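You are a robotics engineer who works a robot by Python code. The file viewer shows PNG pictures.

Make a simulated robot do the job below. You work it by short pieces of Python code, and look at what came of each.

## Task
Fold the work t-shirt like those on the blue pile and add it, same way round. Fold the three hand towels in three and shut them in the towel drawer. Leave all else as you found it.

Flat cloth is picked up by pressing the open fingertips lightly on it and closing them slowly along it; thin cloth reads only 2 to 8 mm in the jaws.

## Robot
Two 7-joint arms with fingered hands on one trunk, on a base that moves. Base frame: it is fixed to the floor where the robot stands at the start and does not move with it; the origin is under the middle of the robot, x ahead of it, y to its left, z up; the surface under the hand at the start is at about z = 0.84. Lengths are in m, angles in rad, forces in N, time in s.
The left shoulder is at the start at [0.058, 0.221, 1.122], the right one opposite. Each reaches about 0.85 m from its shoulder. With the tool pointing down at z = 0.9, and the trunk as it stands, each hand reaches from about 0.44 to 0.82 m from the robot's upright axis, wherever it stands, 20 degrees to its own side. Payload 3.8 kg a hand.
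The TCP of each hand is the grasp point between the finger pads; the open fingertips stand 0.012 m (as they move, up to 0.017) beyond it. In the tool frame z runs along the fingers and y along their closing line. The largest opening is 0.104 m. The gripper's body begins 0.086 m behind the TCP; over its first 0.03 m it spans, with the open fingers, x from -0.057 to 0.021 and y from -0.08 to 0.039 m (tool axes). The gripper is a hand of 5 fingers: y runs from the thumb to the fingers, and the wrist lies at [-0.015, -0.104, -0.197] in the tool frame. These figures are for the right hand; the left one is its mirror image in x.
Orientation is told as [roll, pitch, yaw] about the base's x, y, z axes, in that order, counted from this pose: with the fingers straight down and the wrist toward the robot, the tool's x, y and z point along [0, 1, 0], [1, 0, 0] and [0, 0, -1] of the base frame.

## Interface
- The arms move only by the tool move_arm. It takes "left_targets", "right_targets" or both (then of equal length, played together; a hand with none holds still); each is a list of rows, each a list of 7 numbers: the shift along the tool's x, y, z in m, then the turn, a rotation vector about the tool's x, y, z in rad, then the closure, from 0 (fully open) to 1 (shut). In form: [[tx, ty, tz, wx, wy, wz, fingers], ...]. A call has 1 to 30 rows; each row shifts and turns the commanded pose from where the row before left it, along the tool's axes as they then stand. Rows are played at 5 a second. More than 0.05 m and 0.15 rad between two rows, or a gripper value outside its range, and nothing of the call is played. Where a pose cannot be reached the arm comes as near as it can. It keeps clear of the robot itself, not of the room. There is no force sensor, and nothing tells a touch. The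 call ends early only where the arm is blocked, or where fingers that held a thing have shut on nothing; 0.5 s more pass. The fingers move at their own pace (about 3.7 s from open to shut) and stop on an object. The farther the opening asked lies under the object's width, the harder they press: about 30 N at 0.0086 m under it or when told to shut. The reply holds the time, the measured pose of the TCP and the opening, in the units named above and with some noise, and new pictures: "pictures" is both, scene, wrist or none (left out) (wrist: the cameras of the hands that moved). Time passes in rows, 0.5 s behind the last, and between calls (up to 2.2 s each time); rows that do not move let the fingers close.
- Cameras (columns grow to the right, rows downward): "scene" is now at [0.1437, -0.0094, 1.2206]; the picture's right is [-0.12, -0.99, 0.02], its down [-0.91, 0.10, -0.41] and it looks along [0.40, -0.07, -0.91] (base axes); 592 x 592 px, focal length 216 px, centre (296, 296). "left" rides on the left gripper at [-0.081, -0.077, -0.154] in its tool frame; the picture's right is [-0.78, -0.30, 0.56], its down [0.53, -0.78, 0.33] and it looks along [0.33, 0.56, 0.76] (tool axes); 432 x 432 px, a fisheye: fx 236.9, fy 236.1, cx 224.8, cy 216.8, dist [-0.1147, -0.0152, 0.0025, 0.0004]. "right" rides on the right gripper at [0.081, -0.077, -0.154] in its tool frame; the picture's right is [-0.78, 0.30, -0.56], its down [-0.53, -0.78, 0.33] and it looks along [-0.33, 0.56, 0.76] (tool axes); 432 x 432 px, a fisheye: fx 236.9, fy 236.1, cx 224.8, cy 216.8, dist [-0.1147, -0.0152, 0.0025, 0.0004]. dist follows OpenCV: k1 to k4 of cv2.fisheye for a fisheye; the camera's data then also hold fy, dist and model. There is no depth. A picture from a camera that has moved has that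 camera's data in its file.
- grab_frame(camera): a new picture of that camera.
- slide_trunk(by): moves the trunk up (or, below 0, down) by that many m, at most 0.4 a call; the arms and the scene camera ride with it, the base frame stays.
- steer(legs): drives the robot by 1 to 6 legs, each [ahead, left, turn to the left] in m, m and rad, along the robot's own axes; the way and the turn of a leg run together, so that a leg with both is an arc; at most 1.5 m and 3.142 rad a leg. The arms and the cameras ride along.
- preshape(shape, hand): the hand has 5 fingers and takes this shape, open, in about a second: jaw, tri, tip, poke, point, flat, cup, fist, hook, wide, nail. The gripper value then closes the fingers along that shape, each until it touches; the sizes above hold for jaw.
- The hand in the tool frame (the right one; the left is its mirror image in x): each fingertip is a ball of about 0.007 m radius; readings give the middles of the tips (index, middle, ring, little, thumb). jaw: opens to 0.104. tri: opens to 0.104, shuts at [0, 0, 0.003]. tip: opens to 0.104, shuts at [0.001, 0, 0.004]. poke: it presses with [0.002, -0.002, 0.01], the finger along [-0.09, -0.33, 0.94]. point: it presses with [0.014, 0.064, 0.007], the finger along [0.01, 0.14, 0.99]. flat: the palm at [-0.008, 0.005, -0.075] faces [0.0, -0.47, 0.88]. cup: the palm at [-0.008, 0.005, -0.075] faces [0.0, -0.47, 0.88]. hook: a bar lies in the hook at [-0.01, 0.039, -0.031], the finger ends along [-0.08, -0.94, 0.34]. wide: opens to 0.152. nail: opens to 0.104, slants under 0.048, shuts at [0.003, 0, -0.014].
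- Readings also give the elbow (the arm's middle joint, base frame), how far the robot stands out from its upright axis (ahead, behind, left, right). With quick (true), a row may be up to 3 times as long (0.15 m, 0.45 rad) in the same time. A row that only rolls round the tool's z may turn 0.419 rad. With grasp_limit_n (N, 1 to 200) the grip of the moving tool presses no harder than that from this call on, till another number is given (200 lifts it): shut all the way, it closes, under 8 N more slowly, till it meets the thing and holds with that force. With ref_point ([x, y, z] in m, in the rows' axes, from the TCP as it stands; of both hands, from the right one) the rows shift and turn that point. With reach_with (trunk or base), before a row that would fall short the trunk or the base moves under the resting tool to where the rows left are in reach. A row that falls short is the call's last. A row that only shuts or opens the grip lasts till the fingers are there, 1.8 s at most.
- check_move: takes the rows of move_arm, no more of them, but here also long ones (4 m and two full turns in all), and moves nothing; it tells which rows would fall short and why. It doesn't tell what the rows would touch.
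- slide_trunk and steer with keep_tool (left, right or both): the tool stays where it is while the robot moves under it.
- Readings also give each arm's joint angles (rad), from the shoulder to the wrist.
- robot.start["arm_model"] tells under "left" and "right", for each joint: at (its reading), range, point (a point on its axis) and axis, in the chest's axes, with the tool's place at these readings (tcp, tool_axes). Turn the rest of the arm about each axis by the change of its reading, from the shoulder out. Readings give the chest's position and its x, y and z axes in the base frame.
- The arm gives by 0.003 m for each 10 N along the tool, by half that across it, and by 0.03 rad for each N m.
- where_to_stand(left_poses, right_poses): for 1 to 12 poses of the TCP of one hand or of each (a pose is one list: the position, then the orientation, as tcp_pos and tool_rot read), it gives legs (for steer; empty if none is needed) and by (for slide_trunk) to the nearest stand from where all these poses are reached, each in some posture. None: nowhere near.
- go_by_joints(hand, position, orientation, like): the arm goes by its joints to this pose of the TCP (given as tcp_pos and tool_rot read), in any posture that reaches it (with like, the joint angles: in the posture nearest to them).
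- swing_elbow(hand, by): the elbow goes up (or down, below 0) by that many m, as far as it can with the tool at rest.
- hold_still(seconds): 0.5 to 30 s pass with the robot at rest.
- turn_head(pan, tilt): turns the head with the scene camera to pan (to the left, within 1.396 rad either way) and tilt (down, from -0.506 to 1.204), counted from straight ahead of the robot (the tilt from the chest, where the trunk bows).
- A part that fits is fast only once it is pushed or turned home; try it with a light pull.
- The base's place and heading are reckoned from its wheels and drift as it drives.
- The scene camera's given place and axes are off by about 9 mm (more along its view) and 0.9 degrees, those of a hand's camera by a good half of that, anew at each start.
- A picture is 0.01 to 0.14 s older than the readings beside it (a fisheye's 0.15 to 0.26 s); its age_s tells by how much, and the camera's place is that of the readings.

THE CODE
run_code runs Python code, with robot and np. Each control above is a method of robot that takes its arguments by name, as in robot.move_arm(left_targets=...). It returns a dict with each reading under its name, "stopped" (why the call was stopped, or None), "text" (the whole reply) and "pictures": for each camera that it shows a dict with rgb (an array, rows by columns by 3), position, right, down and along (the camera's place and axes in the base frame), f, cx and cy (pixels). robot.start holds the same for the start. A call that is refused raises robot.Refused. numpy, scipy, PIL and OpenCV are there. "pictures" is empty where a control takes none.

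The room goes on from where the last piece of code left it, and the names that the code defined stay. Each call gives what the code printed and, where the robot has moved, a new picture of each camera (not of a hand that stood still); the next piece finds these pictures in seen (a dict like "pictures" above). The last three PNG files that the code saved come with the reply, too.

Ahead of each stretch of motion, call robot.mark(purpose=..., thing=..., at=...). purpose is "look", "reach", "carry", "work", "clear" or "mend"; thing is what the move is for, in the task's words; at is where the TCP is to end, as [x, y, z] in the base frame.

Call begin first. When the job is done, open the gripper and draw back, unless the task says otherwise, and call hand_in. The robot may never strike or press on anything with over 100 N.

Request:
begin()

```text
The code runs in /workdir/runs/start0.
time: 0.0
left_tcp_pos: [-0.0504, 0.1921, 0.362]
left_tool_rot: [-0.122, 0.878, 0.47]
left_grip_width: 0.1037
left_shape: jaw
left_fingertips: [[-0.0064, 0.0592, 0.0031], [0.0109, 0.0591, 0.0034], [0.028, 0.0604, 0.0001], [0.0421, 0.0568, -0.0192], [-0.0001, -0.0592, 0.0025]]
left_joint angles: [-0.496, 0.229, -0.211, 1.1, 0.532, -0.562, 0.384]
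left_elbow: [-0.0948, 0.2809, 0.88]
right_tcp_pos: [0.5317, -0.2665, 0.9598]
right_tool_rot: [0.0, -0.008, 0.0]
right_grip_width: 0.1037
right_shape: jaw
right_fingertips: [[0.0059, 0.0581, 0.0035], [-0.0113, 0.0594, 0.0038], [-0.0284, 0.0581, 0.0], [-0.043, 0.0569, -0.0194], [0.0001, -0.0593, 0.0021]]
right_joint angles: [-0.349, 2.154, 0.443, 2.051, 1.382, -0.775, 1.016]
right_elbow: [0.1659, -0.4579, 1.258]
trunk travel left (down, up): [-0.203, 0.254]
robot x, y, heading: [0.001, 0.001, -0.0]
stands out: [0.61, 0.32, 0.34, 0.54]
chest position: [0.019, -0.0001, 1.129]
chest axes: [[0.9857, 0.0, -0.1686], [0.0, 1.0, 0.0], [0.1686, 0.0, 0.9857]]
head pan, tilt: [-0.12, 0.981]
at 0 s; pictures: scene, right, left
```

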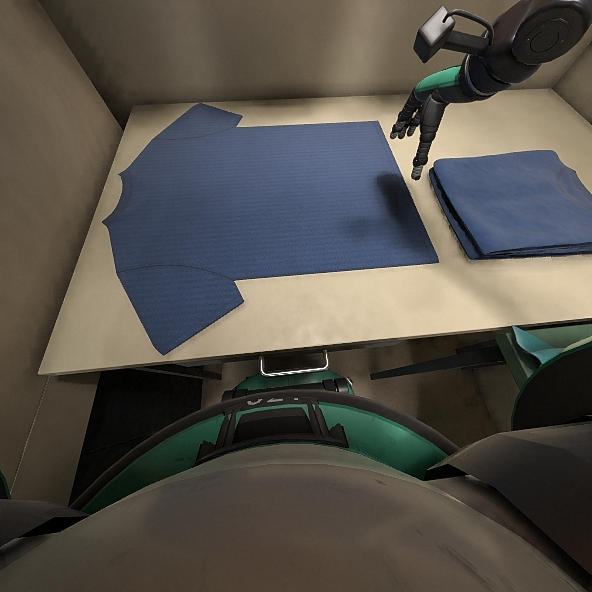

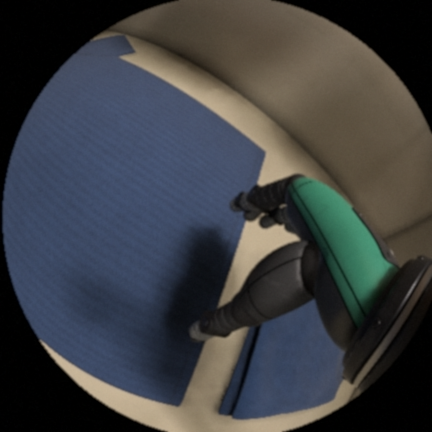

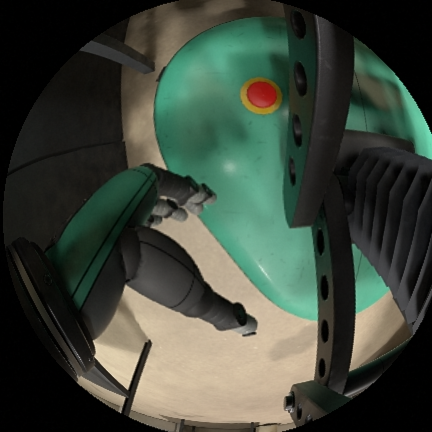

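```python
import json, os
print(os.getcwd())
for k,v in robot.start.items():
    if k=='pictures':
        for c,p in v.items():
            print(c,{a:(b if a!='rgb' else b.shape) for a,b in p.items()})
    else: print(k,':',v)
from PIL import Image
p=robot.start['pictures']['scene']
Image.fromarray(p['rgb']).resize((1184,1184),Image.LANCZOS).save('s0.png')
print([m for m in dir(robot) if not m.startswith('_')])
```

```text
/workdir/runs/start0
stopped : None
text : time: 0.0
left_tcp_pos: [-0.0504, 0.1921, 0.362]
left_tool_rot: [-0.122, 0.878, 0.47]
left_grip_width: 0.1037
left_shape: jaw
left_fingertips: [[-0.0064, 0.0592, 0.0031], [0.0109, 0.0591, 0.0034], [0.028, 0.0604, 0.0001], [0.0421, 0.0568, -0.0192], [-0.0001, -0.0592, 0.0025]]
left_joint angles: [-0.496, 0.229, -0.211, 1.1, 0.532, -0.562, 0.384]
left_elbow: [-0.0948, 0.2809, 0.88]
right_tcp_pos: [0.5317, -0.2665, 0.9598]
right_tool_rot: [0.0, -0.008, 0.0]
right_grip_width: 0.1037
right_shape: jaw
right_fingertips: [[0.0059, 0.0581, 0.0035], [-0.0113, 0.0594, 0.0038], [-0.0284, 0.0581, 0.0], [-0.043, 0.0569, -0.0194], [0.0001, -0.0593, 0.0021]]
right_joint angles: [-0.349, 2.154, 0.443, 2.051, 1.382, -0.775, 1.016]
right_elbow: [0.1659, -0.4579, 1.258]
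trunk travel left (down, up): [-0.203, 0.254]
robot x, y, heading: [0.001, 0.001, -0.0]
stands out: [0.61, 0.32, 0.34, 0.54]
chest position: [0.019, -0.0001, 1.129]
chest axes: [[0.9857, 0.0, -0.1686], [0.0, 1.0, 0.0], [0.1686, 0.0, 0.9857]]
head pan, tilt: [-0.12, 0.981]
time : 0.0
left_tcp_pos : [-0.0504, 0.1921, 0.362]
left_tool_rot : [-0.122, 0.878, 0.47]
left_grip_width : 0.1037
left_shape : jaw
left_fingertips : [[-0.0064, 0.0592, 0.0031], [0.0109, 0.0591, 0.0034], [0.028, 0.0604, 0.0001], [0.0421, 0.0568, -0.0192], [-0.0001, -0.0592, 0.0025]]
left_joint angles : [-0.496, 0.229, -0.211, 1.1, 0.532, -0.562, 0.384]
left_elbow : [-0.0948, 0.2809, 0.88]
right_tcp_pos : [0.5317, -0.2665, 0.9598]
right_tool_rot : [0.0, -0.008, 0.0]
right_grip_width : 0.1037
right_shape : jaw
right_fingertips : [[0.0059, 0.0581, 0.0035], [-0.0113, 0.0594, 0.0038], [-0.0284, 0.0581, 0.0], [-0.043, 0.0569, -0.0194], [0.0001, -0.0593, 0.0021]]
right_joint angles : [-0.349, 2.154, 0.443, 2.051, 1.382, -0.775, 1.016]
right_elbow : [0.1659, -0.4579, 1.258]
trunk travel left (down, up) : [-0.203, 0.254]
robot x, y, heading : [0.001, 0.001, -0.0]
stands out : [0.61, 0.32, 0.34, 0.54]
chest position : [0.019, -0.0001, 1.129]
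chest axes : [[0.9857, 0.0, -0.1686], [0.0, 1.0, 0.0], [0.1686, 0.0, 0.9857]]
head pan, tilt : [-0.12, 0.981]
scene {'position': array([ 0.1437, -0.0094,  1.2206]), 'right': array([-0.1184, -0.9928,  0.0202]), 'down': array([-0.9069,  0.0998, -0.4094]), 'along': array([ 0.4044, -0.0668, -0.9121]), 'f': 216.2, 'cx': 296.0, 'cy': 296.0, 'age_s': 0.08, 'rgb': (592, 592, 3)}
right {'position': array([ 0.4545, -0.185 ,  1.1134]), 'right': array([ 0.2899, -0.7764,  0.5597]), 'down': array([-0.7745, -0.5338, -0.3393]), 'along': array([ 0.5621, -0.3351, -0.7561]), 'f': 236.9, 'cx': 224.8, 'cy': 216.8, 'fy': 236.1, 'dist': array([-0.1147, -0.0152,  0.0025,  0.0004]), 'model': 'fisheye', 'age_s': 0.179, 'rgb': (432, 432, 3)}
left {'position': array([0.0443, 0.1718, 0.5254]), 'right': array([-0.1045, -0.9924, -0.0649]), 'down': array([-0.9355,  0.0761,  0.3449]), 'along': array([-0.3374,  0.0967, -0.9364]), 'f': 236.9, 'cx': 224.8, 'cy': 216.8, 'fy': 236.1, 'dist': array([-0.1147, -0.0152,  0.0025,  0.0004]), 'model': 'fisheye', 'age_s': 0.207, 'rgb': (432, 432, 3)}
arm_model : {'left': {'at': [-0.49602, 0.22829, -0.21084, 1.09868, 0.5318, -0.56269, 0.3838], 'range': [[-1.15192, 2.96706], [-0.40143, 2.56563], [-2.56563, 2.56563], [0.03491, 2.51327], [-2.86234, 2.86234], [-2.00713, 2.00713], [-3.00197, 3.00197]], 'point': [[0.0398, 0.1521, 0.0002], [0.0398, 0.2211, 0.0002], [-0.0008, 0.241, -0.0748], [-0.0708, 0.2812, -0.2649], [-0.0381, 0.2816, -0.369], [0.0813, 0.2641, -0.5566], [0.0818, 0.2537, -0.6106]], 'axis': [[0.0, -1.0, 0.0], [0.8795, 0.0, -0.4759], [0.4636, -0.2263, 0.8567], [-0.2894, -0.9525, -0.095], [-0.5351, 0.0787, 0.8411], [0.1531, -0.9701, 0.1881], [-0.0094, 0.1889, 0.9819]], 'slides': [False, False, False, False, False, False, False], 'tcp': [0.0607, 0.192, -0.7673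], 'tool_axes': [[-0.512, 0.8426, -0.167], [0.6916, 0.2891, -0.6619], [-0.5094, -0.4544, -0.7308]]}, 'right': {'at': [-0.34976, 2.15374, 0.44401, 2.05024, 1.3816, -0.77562, 1.01578], 'range': [[-1.15192, 2.96706], [-0.40143, 2.56563], [-2.56563, 2.56563], [0.03491, 2.51327], [-2.86234, 2.86234], [-2.00713, 2.00713], [-3.00197, 3.00197]], 'point': [[0.0398, -0.152, 0.0002], [0.0398, -0.2211, 0.0002], [0.0564, -0.2942, 0.0456], [0.1236, -0.4579, 0.1521], [0.2231, -0.4141, 0.1436], [0.3959, -0.2814, 0.0959], [0.4363, -0.2814, 0.0585]], 'axis': [[0.0, -1.0, 0.0], [-0.9395, 0.0, 0.3425], [0.1886, -0.8348, 0.5172], [-0.1454, 0.4971, 0.8554], [0.7748, 0.5949, -0.214], [0.5769, -0.5268, 0.6242], [0.7342, -0.0003, -0.6789]], 'slides': [False, False, False, False, False, False, False], 'tcp': [0.5338, -0.2665, -0.0797], 'tool_axes': [[0.0002, 1.0, -0.0003], [0.9841, -0.0001, 0.1778], [0.1778, -0.0003, -0.9841]]}}
['Refused', 'start']
at 0 s; pictures: s0.png
```

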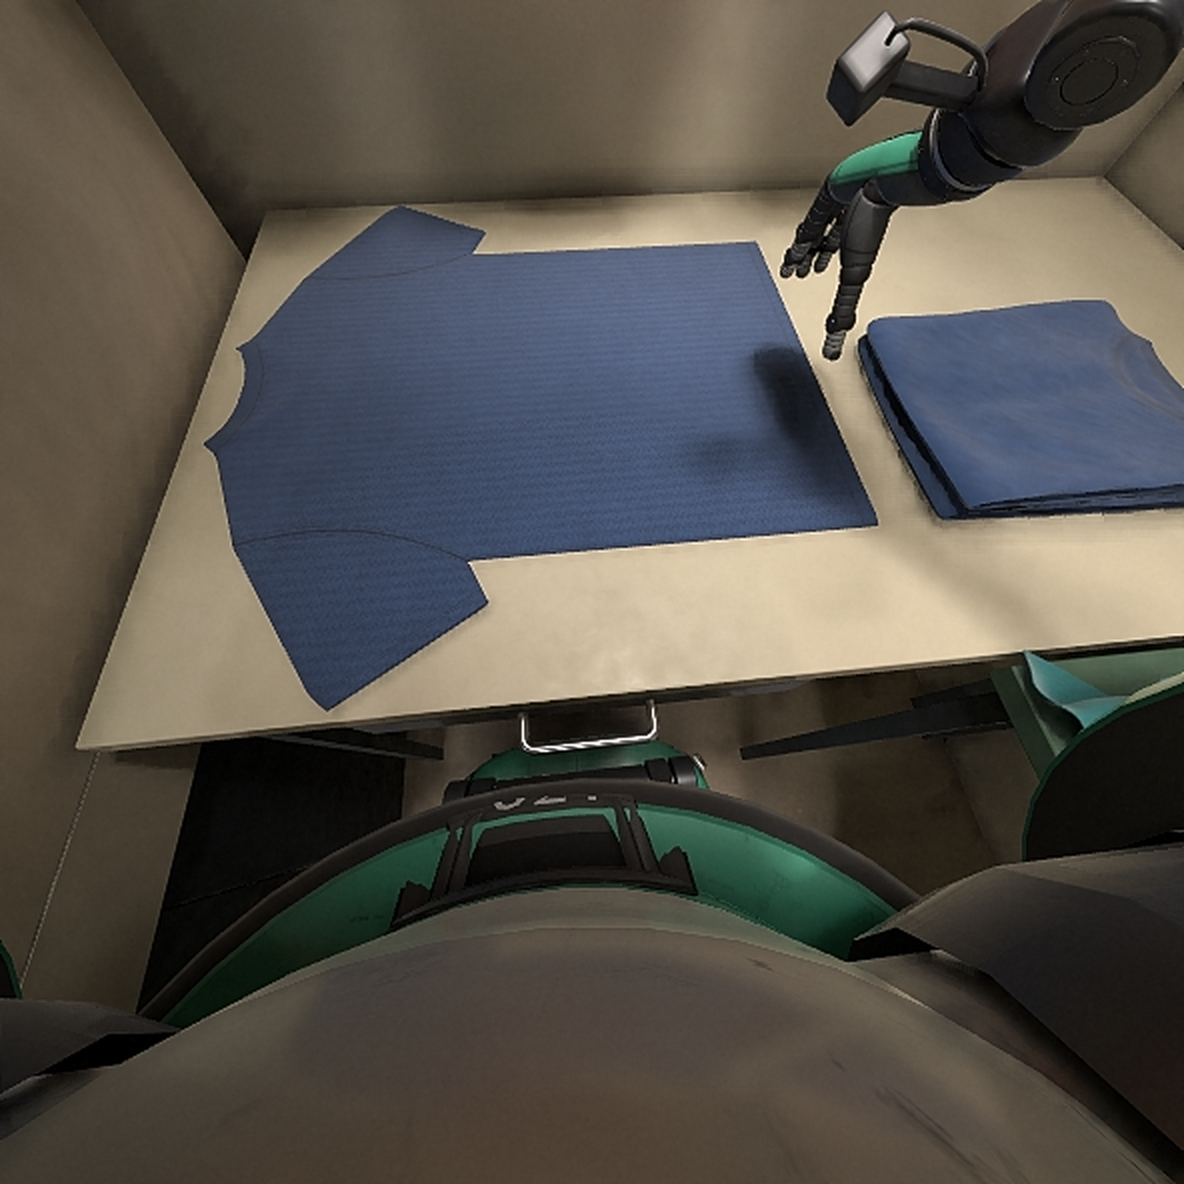

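```python
import cv2
from scipy.spatial.transform import Rotation as Rot, Slerp
R0=np.array([[0,1,0],[1,0,0],[0,0,-1]],float).T
def rpy2R(r): return Rot.from_euler('xyz',r).as_matrix()@R0
def R2rpy(R): return Rot.from_matrix(R@R0.T).as_euler('xyz')
def ray(p,u,v):
    if p.get('model')=='fisheye':
        K=np.array([[p['f'],0,p['cx']],[0,p['fy'],p['cy']],[0,0,1]])
        xy=cv2.fisheye.undistortPoints(np.array([[[u,v]]],float),K,np.array(p['dist'],float))[0,0]
    else: xy=((u-p['cx'])/p['f'],(v-p['cy'])/p['f'])
    d=xy[0]*np.array(p['right'])+xy[1]*np.array(p['down'])+np.array(p['along'])
    return d/np.linalg.norm(d)
def hit(p,u,v,z=0.84):
    d=ray(p,u,v); o=np.array(p['position']); return o+d*(z-o[2])/d[2]
def proj(p,P):
    P=np.atleast_2d(P)-np.array(p['position'])
    c=np.stack([P@p['right'],P@p['down'],P@p['along']],-1)
    if p.get('model')=='fisheye':
        r=np.hypot(c[:,0],c[:,1]); th=np.arctan2(r,c[:,2]); k=p['dist']
        td=th*(1+k[0]*th**2+k[1]*th**4+k[2]*th**6+k[3]*th**8)
        return np.stack([p['f']*td*c[:,0]/r+p['cx'],p['fy']*td*c[:,1]/r+p['cy']],-1)
    return np.stack([p['f']*c[:,0]/c[:,2]+p['cx'],p['f']*c[:,1]/c[:,2]+p['cy']],-1)
def ortho(p,xr,yr,z=0.84,res=0.001,name=None,grid=0.1,gain=1.0):
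    xs=np.arange(xr[1],xr[0],-res); ys=np.arange(yr[1],yr[0],-res)
    X,Y=np.meshgrid(xs,ys,indexing='ij')
    P=np.stack([X,Y,np.full_like(X,z)],-1).reshape(-1,3)
    uv=proj(p,P).reshape(X.shape+(2,)).astype(np.float32)
    im=cv2.remap(np.ascontiguousarray(p['rgb']),uv[...,0],uv[...,1],cv2.INTER_CUBIC)
    bad=((P-p['position'])@p['along']<0.01).reshape(X.shape); im[bad]=0
    im=np.clip(im*float(gain),0,255).astype(np.uint8)
    if grid:
        ov=im.copy()
        for x in np.arange(np.ceil(xr[0]/grid)*grid,xr[1],grid):
            r=int(round((xr[1]-x)/res)); cv2.line(ov,(0,r),(im.shape[1],r),(255,255,0),1); cv2.putText(im,'%.2f'%x,(2,r-2),0,0.45,(255,0,0),1);cv2.putText(ov,'%.2f'%x,(2,r-2),0,0.45,(255,0,0),1)
        for y in np.arange(np.ceil(yr[0]/grid)*grid,yr[1],grid):
            c=int(round((yr[1]-y)/res)); cv2.line(ov,(c,0),(c,im.shape[0]),(255,255,0),1); cv2.putText(im,'%.2f'%y,(c+2,12),0,0.45,(255,0,0),1);cv2.putText(ov,'%.2f'%y,(c+2,12),0,0.45,(255,0,0),1)
        im=cv2.addWeighted(ov,0.3,im,0.7,0)
    if name: Image.fromarray(im).save(name)
    return im
def big(p,name,box=None,s=2,gain=1.0):
    im=Image.fromarray(np.clip(p['rgb']*float(gain),0,255).astype(np.uint8))
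    if box: im=im.crop(box)
    im.resize((int(im.width*s),int(im.height*s)),Image.LANCZOS).save(name)
S0=robot.start['pictures']['scene']
robot.mark(purpose='look',thing='blue pile and hand towels',at=[0.5317,-0.2665,0.9598])
r=robot.turn_head(pan=-1.1,tilt=0.85)
S1=r['pictures']['scene']; print(r['text'])
big(S1,'s1.png')
ortho(S0,(0.1,1.15),(-1.1,0.55),name='o0.png',res=0.00125)
```

```text
time: 1.6
left_tcp_pos: [-0.0504, 0.1921, 0.362]
left_tool_rot: [-0.122, 0.878, 0.47]
left_grip_width: 0.1037
left_shape: jaw
left_fingertips: [[-0.0064, 0.0592, 0.0031], [0.0109, 0.0591, 0.0034], [0.028, 0.0604, 0.0001], [0.0421, 0.0568, -0.0192], [-0.0001, -0.0592, 0.0025]]
left_joint angles: [-0.496, 0.229, -0.211, 1.1, 0.532, -0.562, 0.384]
left_elbow: [-0.0948, 0.2809, 0.88]
right_tcp_pos: [0.5317, -0.2665, 0.9598]
right_tool_rot: [0.0, -0.008, 0.0]
right_grip_width: 0.1037
right_shape: jaw
right_fingertips: [[0.0059, 0.0581, 0.0035], [-0.0113, 0.0594, 0.0038], [-0.0284, 0.0581, 0.0], [-0.043, 0.0569, -0.0194], [0.0001, -0.0593, 0.0021]]
right_joint angles: [-0.349, 2.154, 0.443, 2.051, 1.382, -0.775, 1.016]
right_elbow: [0.1659, -0.4579, 1.258]
trunk travel left (down, up): [-0.203, 0.254]
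robot x, y, heading: [0.001, 0.001, -0.0]
stands out: [0.61, 0.32, 0.34, 0.54]
chest position: [0.019, -0.0001, 1.129]
chest axes: [[0.9857, 0.0, -0.1686], [0.0, 1.0, 0.0], [0.1686, 0.0, 0.9857]]
head pan, tilt: [-1.098, 0.852]
at 2 s; pictures: scene, s1.png, o0.png
```

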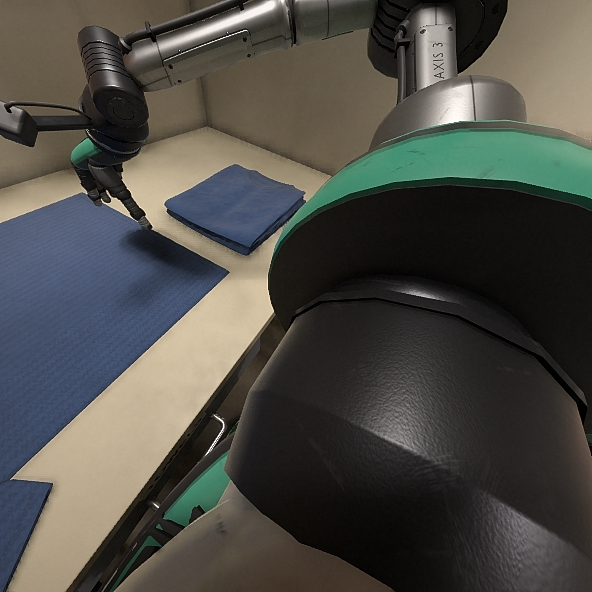

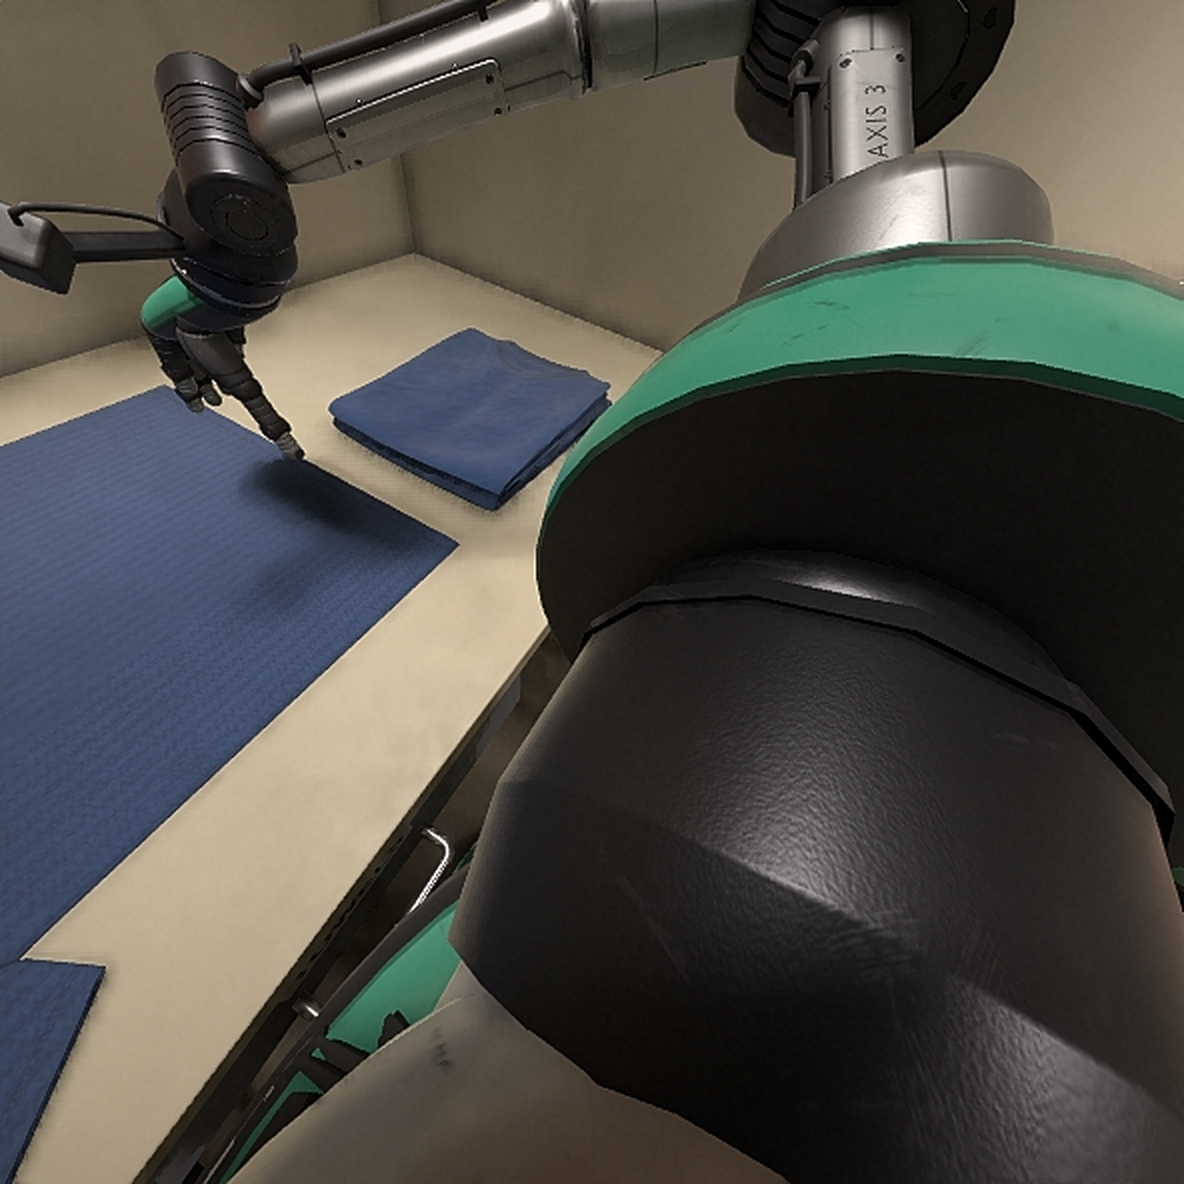

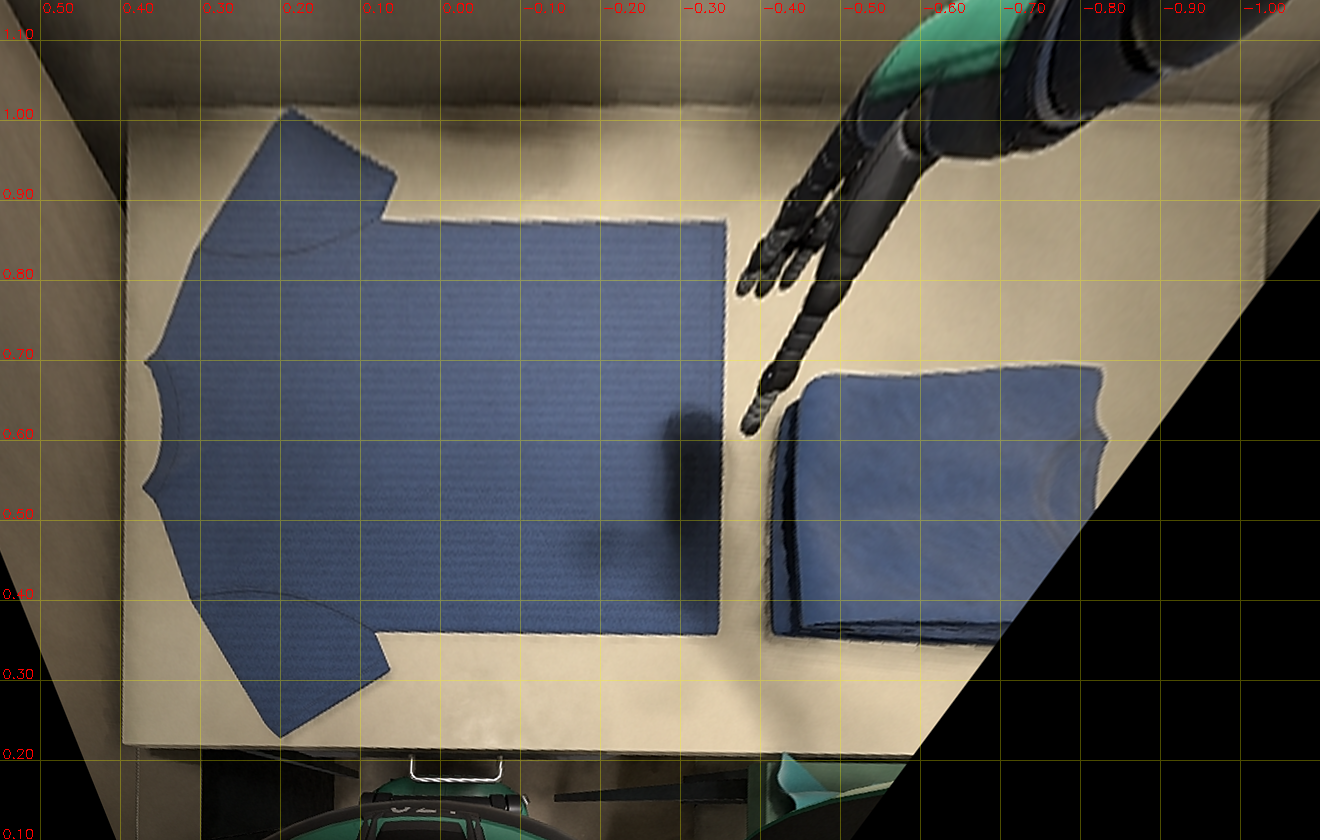

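```python
ortho(S1,(0.2,0.85),(-1.1,-0.3),z=0.875,name='o1.png',res=0.0007,grid=0.1)
big(S1,'s1c.png',box=(150,150,320,270),s=7)
r=robot.turn_head(pan=1.1,tilt=0.5)
S2=r['pictures']['scene']
big(S0,'s0c.png',box=(410,130,592,400),s=5)
```

```text
at 4 s; pictures: scene, o1.png, s1c.png, s0c.png
```

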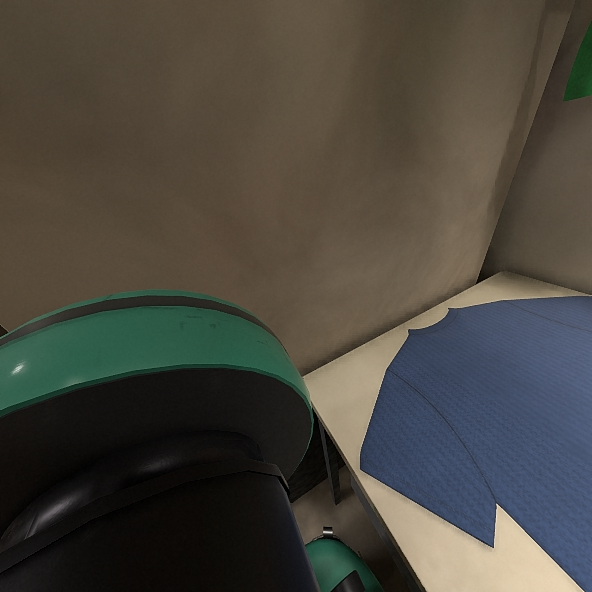

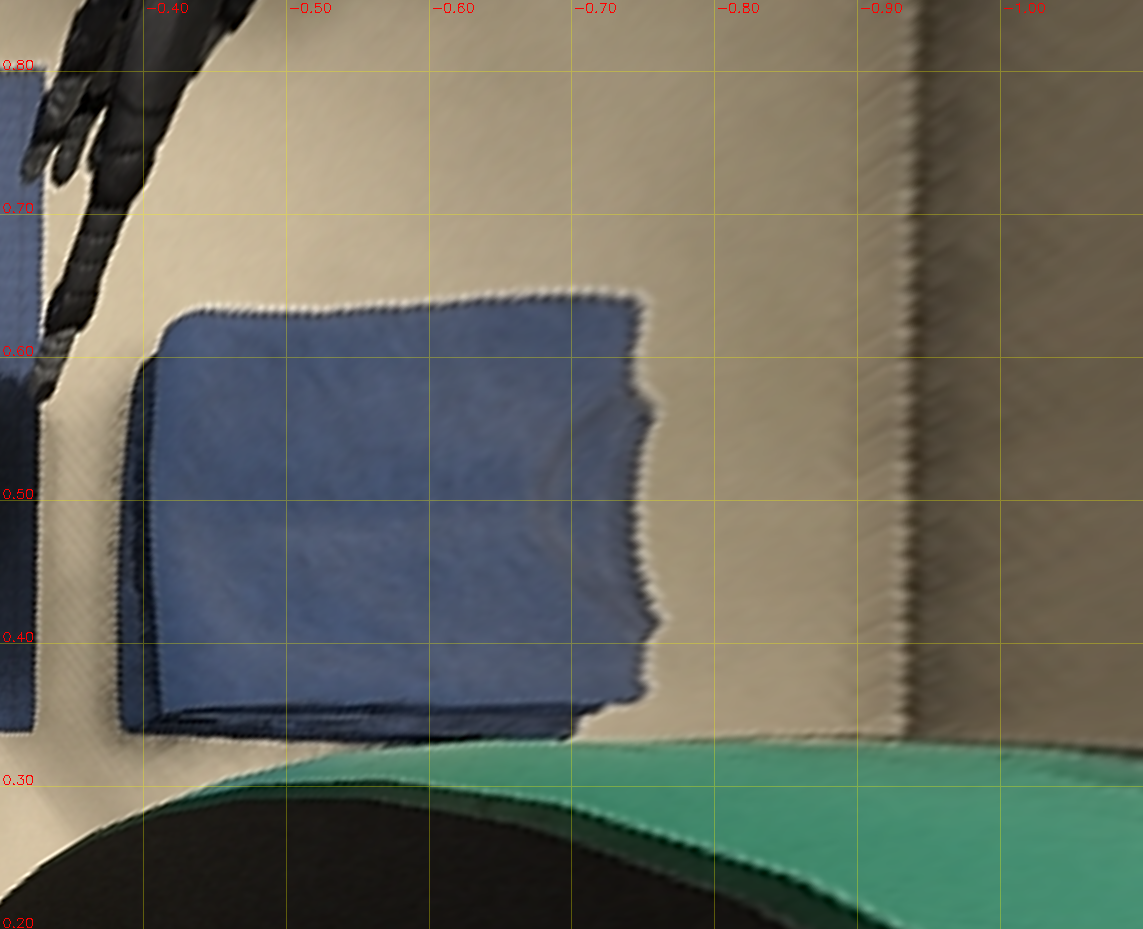

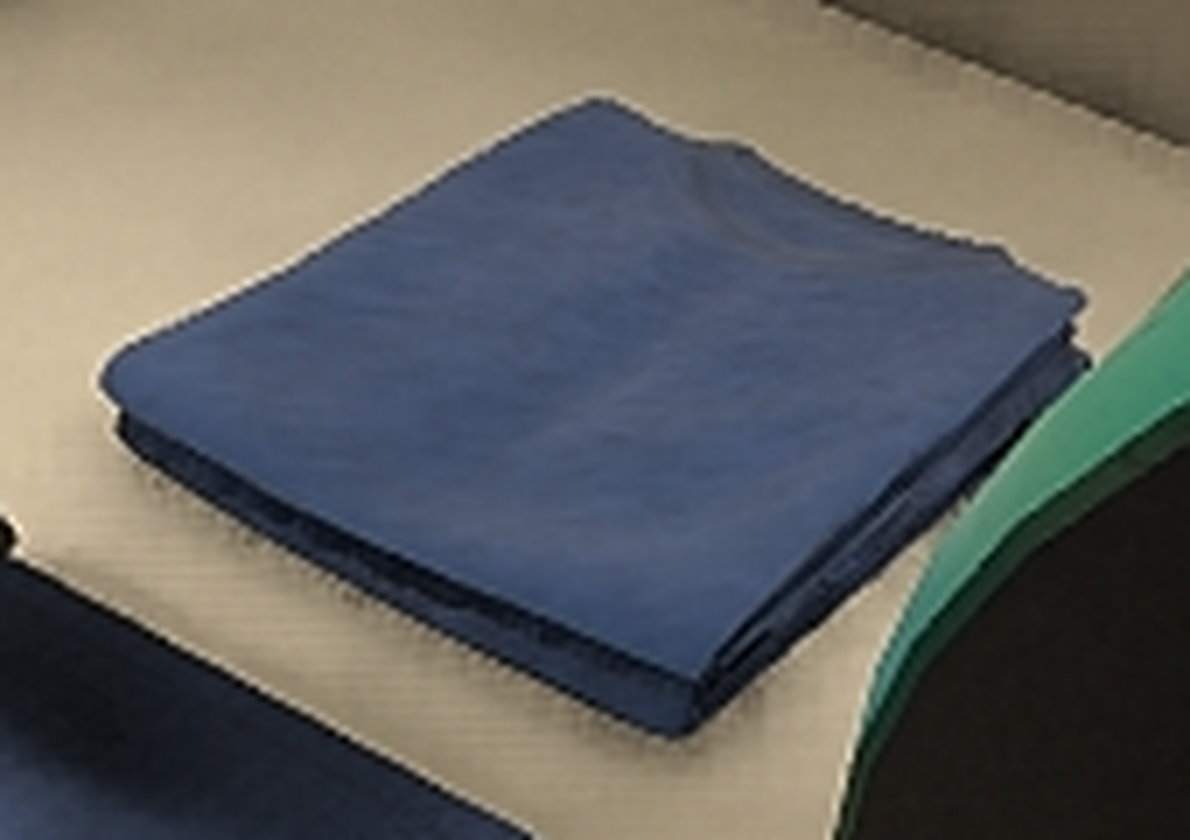

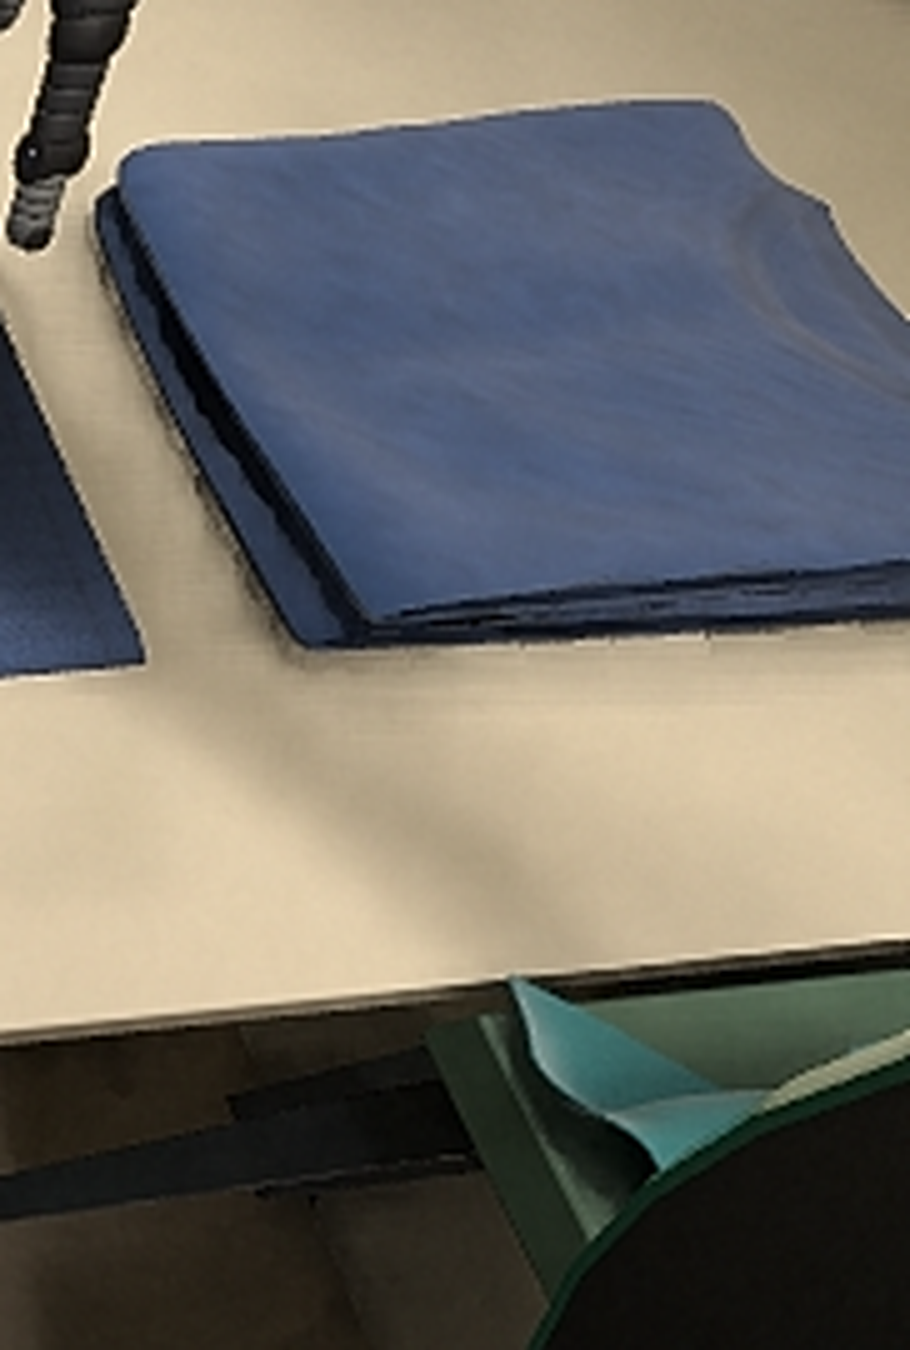

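```python
r=robot.turn_head(pan=-0.1,tilt=0.3)
S3=r['pictures']['scene']
big(S3,'s3.png')
big(robot.start['pictures']['left'],'l0.png',s=2.5,gain=1.3)
```

```text
at 6 s; pictures: scene, s3.png, l0.png
```

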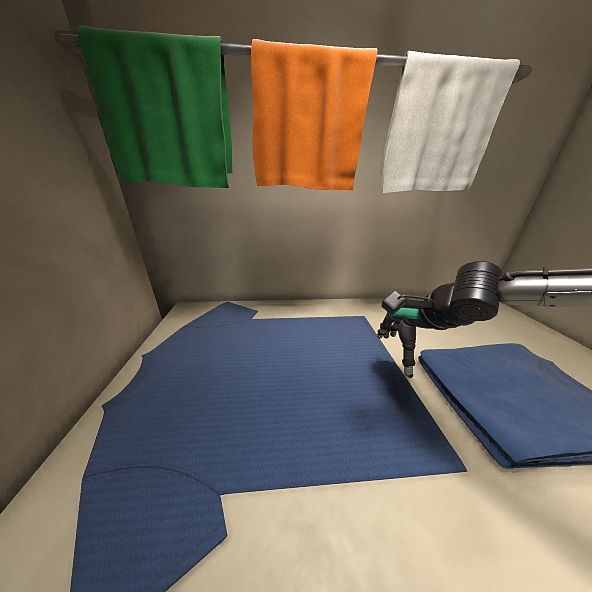

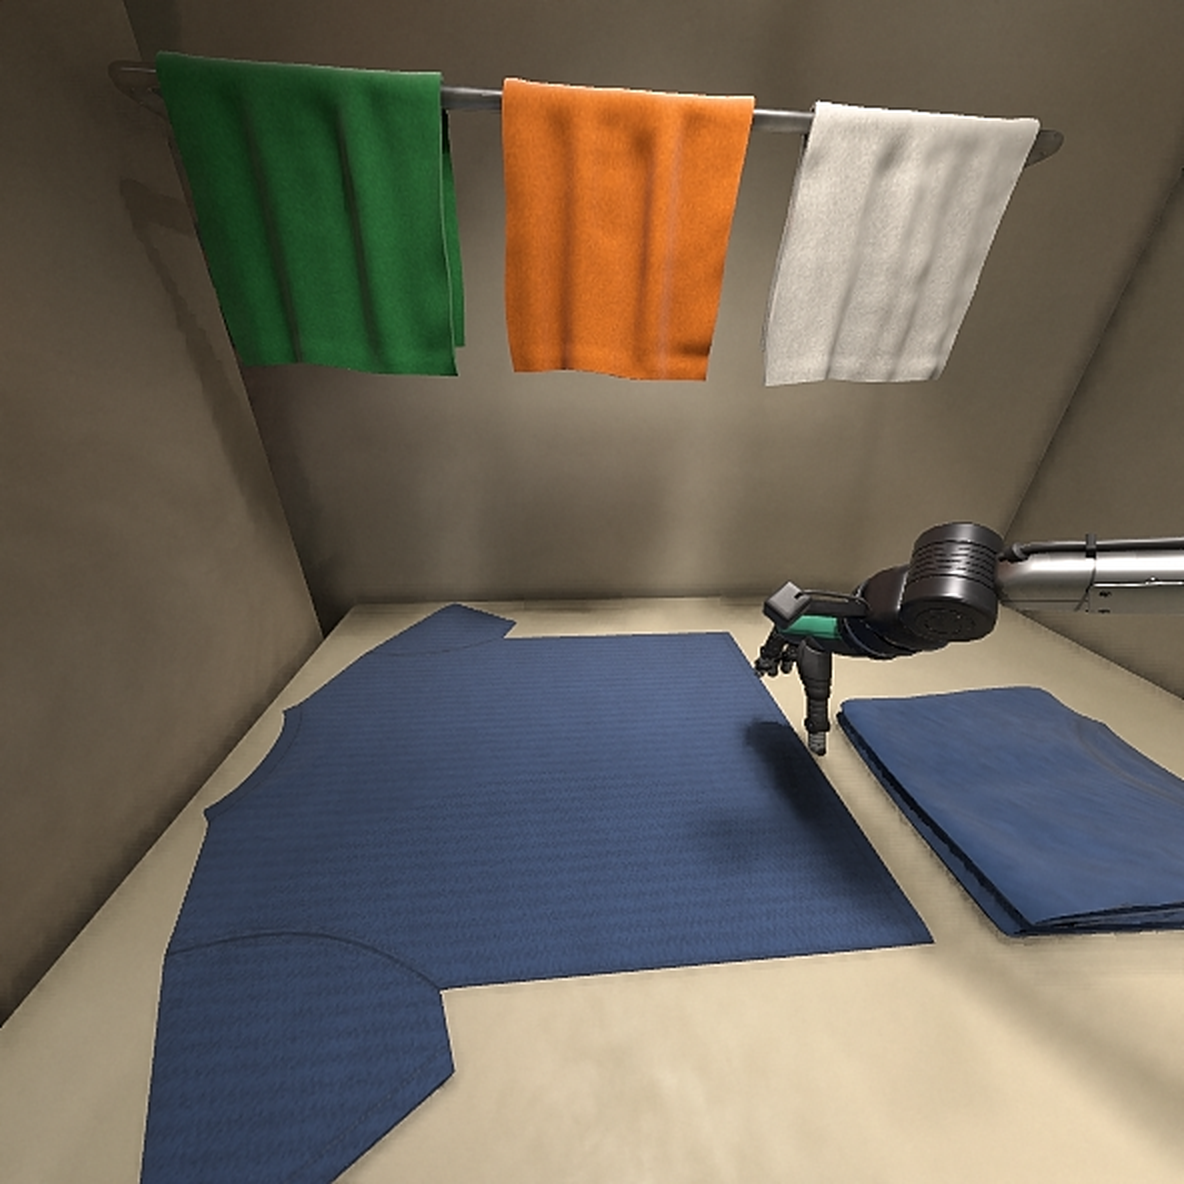

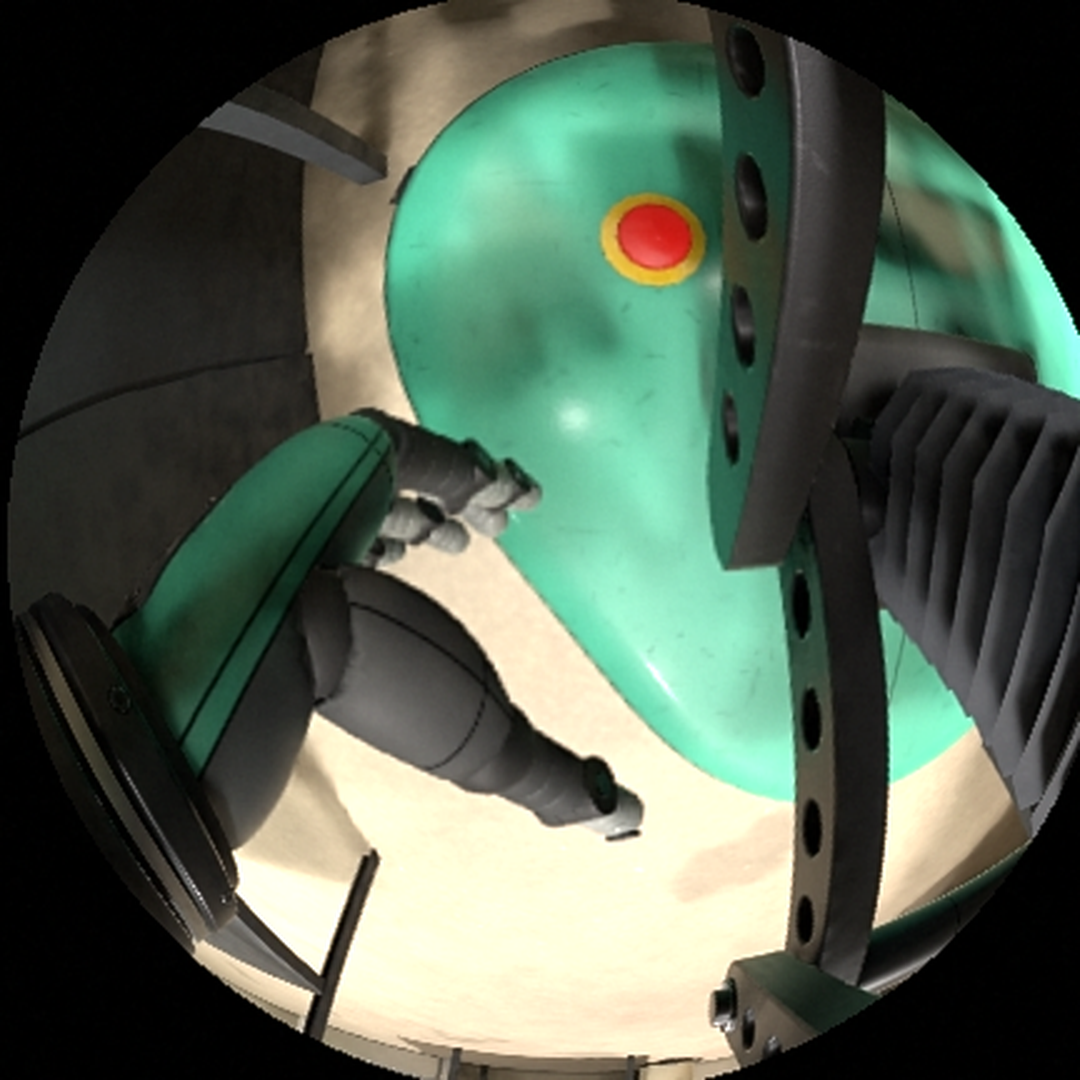

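```python
np.set_printoptions(precision=3,suppress=True,linewidth=160)
def hitx(p,u,v,x):
    d=ray(p,u,v); o=np.array(p['position']); return o+d*(x-o[0])/d[0]
def hity(p,u,v,y):
    d=ray(p,u,v); o=np.array(p['position']); return o+d*(y-o[1])/d[1]
print('corner line', [hitx(S3,u,v,1.03) for u,v in [(65,0),(125,195),(160,315)]])
print('right corner', [hitx(S3,u,v,1.03) for u,v in [(590,85),(504,265)]])
for n,(u,v) in dict(tl=(133,105),tr=(552,89),nl=(38,374),nr=(590,318)).items(): print(n,hit(S0,u,v))
# wall/floor line
for u,v in [(99,375),(70,505)]: print('floor',hit(S0,u,v,0))
L0=robot.start['pictures']['left']
ortho(L0,(-1.8,0.6),(-1.0,1.2),z=0,res=0.0025,name='ol.png',grid=0.2)
big(S0,'s0d.png',box=(0,330,300,592),s=4,gain=2.2)
for x in (0.85,0.9,0.95):
    print(x,[hitx(S3,u,v,x) for u,v in [(79,27),(220,36),(229,188),(120,183)]])
```

```text
corner line [array([1.03 , 0.478, 1.674]), array([1.03 , 0.479, 1.244]), array([1.03 , 0.488, 0.773])]
right corner [array([ 1.03 , -1.06 ,  1.592]), array([ 1.03 , -1.057,  0.974])]
tl [1.015 0.39  0.84 ]
tr [ 1.012 -1.036  0.84 ]
nl [0.22  0.396 0.84 ]
nr [ 0.206 -0.587  0.84 ]
floor [0.348 0.979 0.   ]
floor [-0.176  0.971  0.   ]
0.85 [array([0.85 , 0.363, 1.555]), array([0.85 , 0.089, 1.559]), array([0.85 , 0.105, 1.272]), array([0.85 , 0.378, 1.279])]
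0.9 [array([0.9  , 0.391, 1.576]), array([0.9  , 0.097, 1.58 ]), array([0.9  , 0.114, 1.271]), array([0.9  , 0.407, 1.279])]
0.95 [array([0.95 , 0.419, 1.597]), array([0.95 , 0.104, 1.601]), array([0.95 , 0.123, 1.271]), array([0.95 , 0.436, 1.279])]
at 6 s; pictures: ol.png, s0d.png
```

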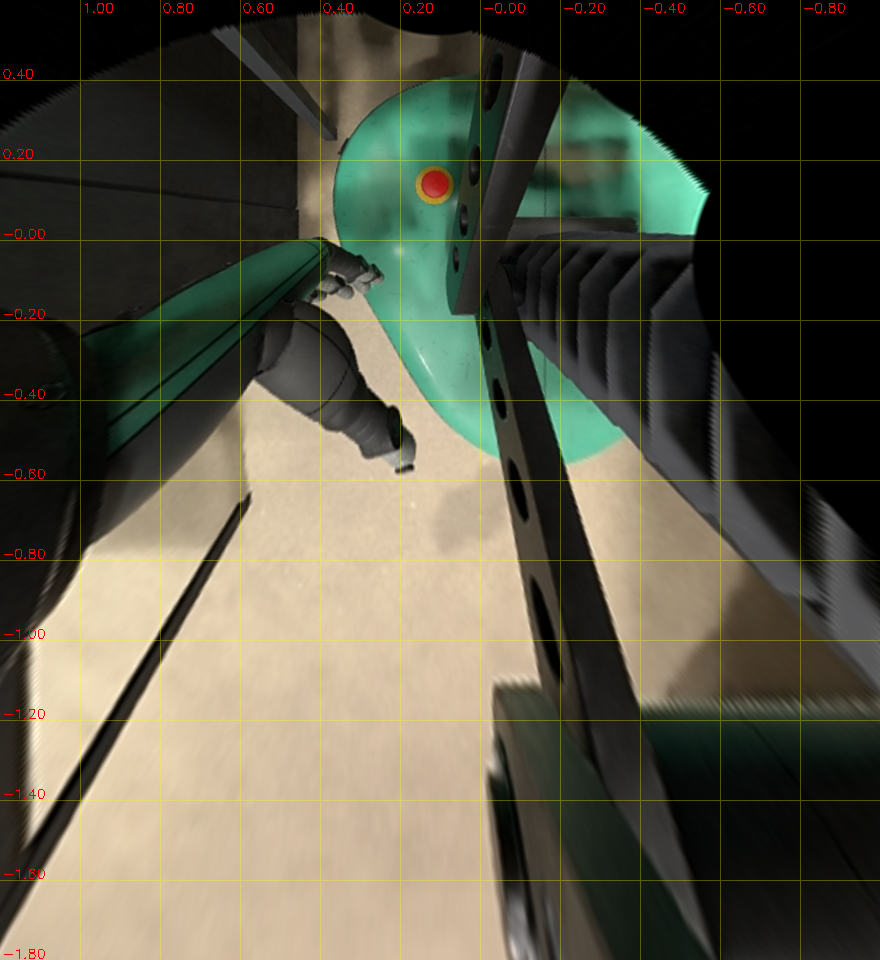

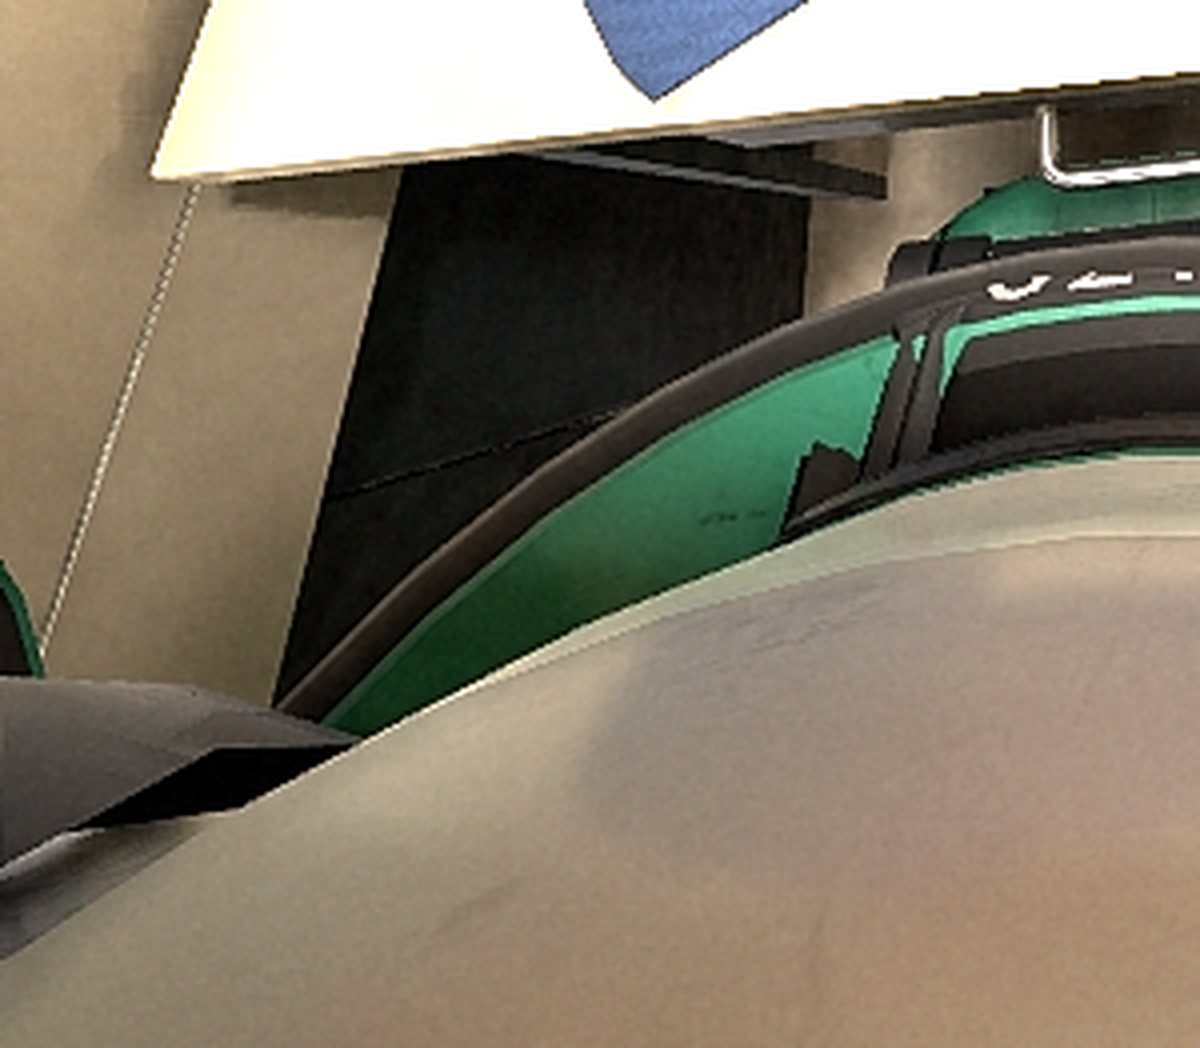

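```python
AM=robot.start['arm_model']
def fk(hand,q,pts=False):
    m=AM[hand]; R=np.eye(3); t=np.zeros(3); P=[]
    for i in range(7):
        a=np.array(m['axis'][i]); a=a/np.linalg.norm(a); p=np.array(m['point'][i])
        P.append(R@p+t)
        Ri=Rot.from_rotvec(a*(q[i]-m['at'][i])).as_matrix()
        t=R@(p-Ri@p)+t; R=R@Ri
    pos=R@np.array(m['tcp'])+t; Rt=R@np.array(m['tool_axes']).T
    return (pos,Rt,np.array(P)) if pts else (pos,Rt)
st=robot.start
def chest(s): return np.array(s['chest position']),np.array(s['chest axes']).T
cp,cR=chest(st)
for h in ('left','right'):
    p,Rt,P=fk(h,st[h+'_joint angles'],True); print(h,cp+cR@p,R2rpy(cR@Rt)); print(cp+P@cR.T); print(np.linalg.norm(np.diff(P,axis=0),axis=1))
print('leg',hit(S0,371,377,0),hit(S0,221,377,0), hit(S0,458,368,0))
for n,(u,v) in dict(hem_n=(439,262),hem_f=(378,121),arm_n=(235,280),slv_n1=(244,301),slv_n2=(164,355),sh_n=(117,272),neck_n=(102,222),neck_f=(118,174),sh_f=(154,140),slv_f2=(201,103),slv_f1=(243,116),arm_f=(236,127)).items(): print(n,hit(S0,u,v))
for L,Rr in [([[0.965,0.18,0.85,0,0,0]],[[0.85,-0.32,0.85,0,0,0]]),([[0.26,0.19,0.85,0,0,0],[0.69,0.19,0.86,0,0,0]],[[0.38,-0.32,0.85,0,0,0],[0.57,-0.32,0.86,0,0,0]])]:
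    try: print(robot.where_to_stand(left_poses=L,right_poses=Rr))
    except Exception as e: print(e)
```

```text
left [-0.05   0.192  0.362] [-0.124  0.876  0.468]
[[ 0.058  0.152  1.122]
 [ 0.058  0.221  1.122]
 [ 0.006  0.241  1.055]
 [-0.095  0.281  0.88 ]
 [-0.081  0.282  0.772]
 [ 0.006  0.264  0.567]
 [-0.003  0.254  0.513]]
[0.069 0.088 0.207 0.109 0.223 0.055]
right [ 0.531 -0.266  0.96 ] [ 0.    -0.009  0.   ]
[[ 0.058 -0.152  1.122]
 [ 0.058 -0.221  1.122]
 [ 0.082 -0.294  1.164]
 [ 0.166 -0.458  1.258]
 [ 0.263 -0.414  1.233]
 [ 0.425 -0.281  1.157]
 [ 0.459 -0.281  1.113]]
[0.069 0.088 0.207 0.109 0.223 0.055]
leg [ 0.171 -0.44   0.   ] [0.264 0.349 0.   ] [ 0.16  -0.928  0.   ]
hem_n [ 0.358 -0.347  0.84 ]
hem_f [ 0.87  -0.358  0.84 ]
arm_n [0.36  0.079 0.84 ]
slv_n1 [0.313 0.062 0.84 ]
slv_n2 [0.228 0.199 0.84 ]
sh_n [0.404 0.311 0.84 ]
neck_n [0.539 0.371 0.84 ]
neck_f [0.697 0.369 0.84 ]
sh_f [0.83  0.301 0.84 ]
slv_f2 [1.011 0.183 0.84 ]
slv_f1 [0.929 0.052 0.84 ]
arm_f [0.874 0.074 0.84 ]
{'stopped': None, 'text': 'legs: None\nby: None', 'legs': None, 'by': None, 'pictures': {}}
{'stopped': None, 'text': 'legs: [[-0.075, -0.15, 0.0], [0.0, 0.0, -0.262]]\nby: -0.2', 'legs': [[-0.075, -0.15, 0.0], [0.0, 0.0, -0.262]], 'by': -0.2, 'pictures': {}}
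at 6 s; pictures: scene
```

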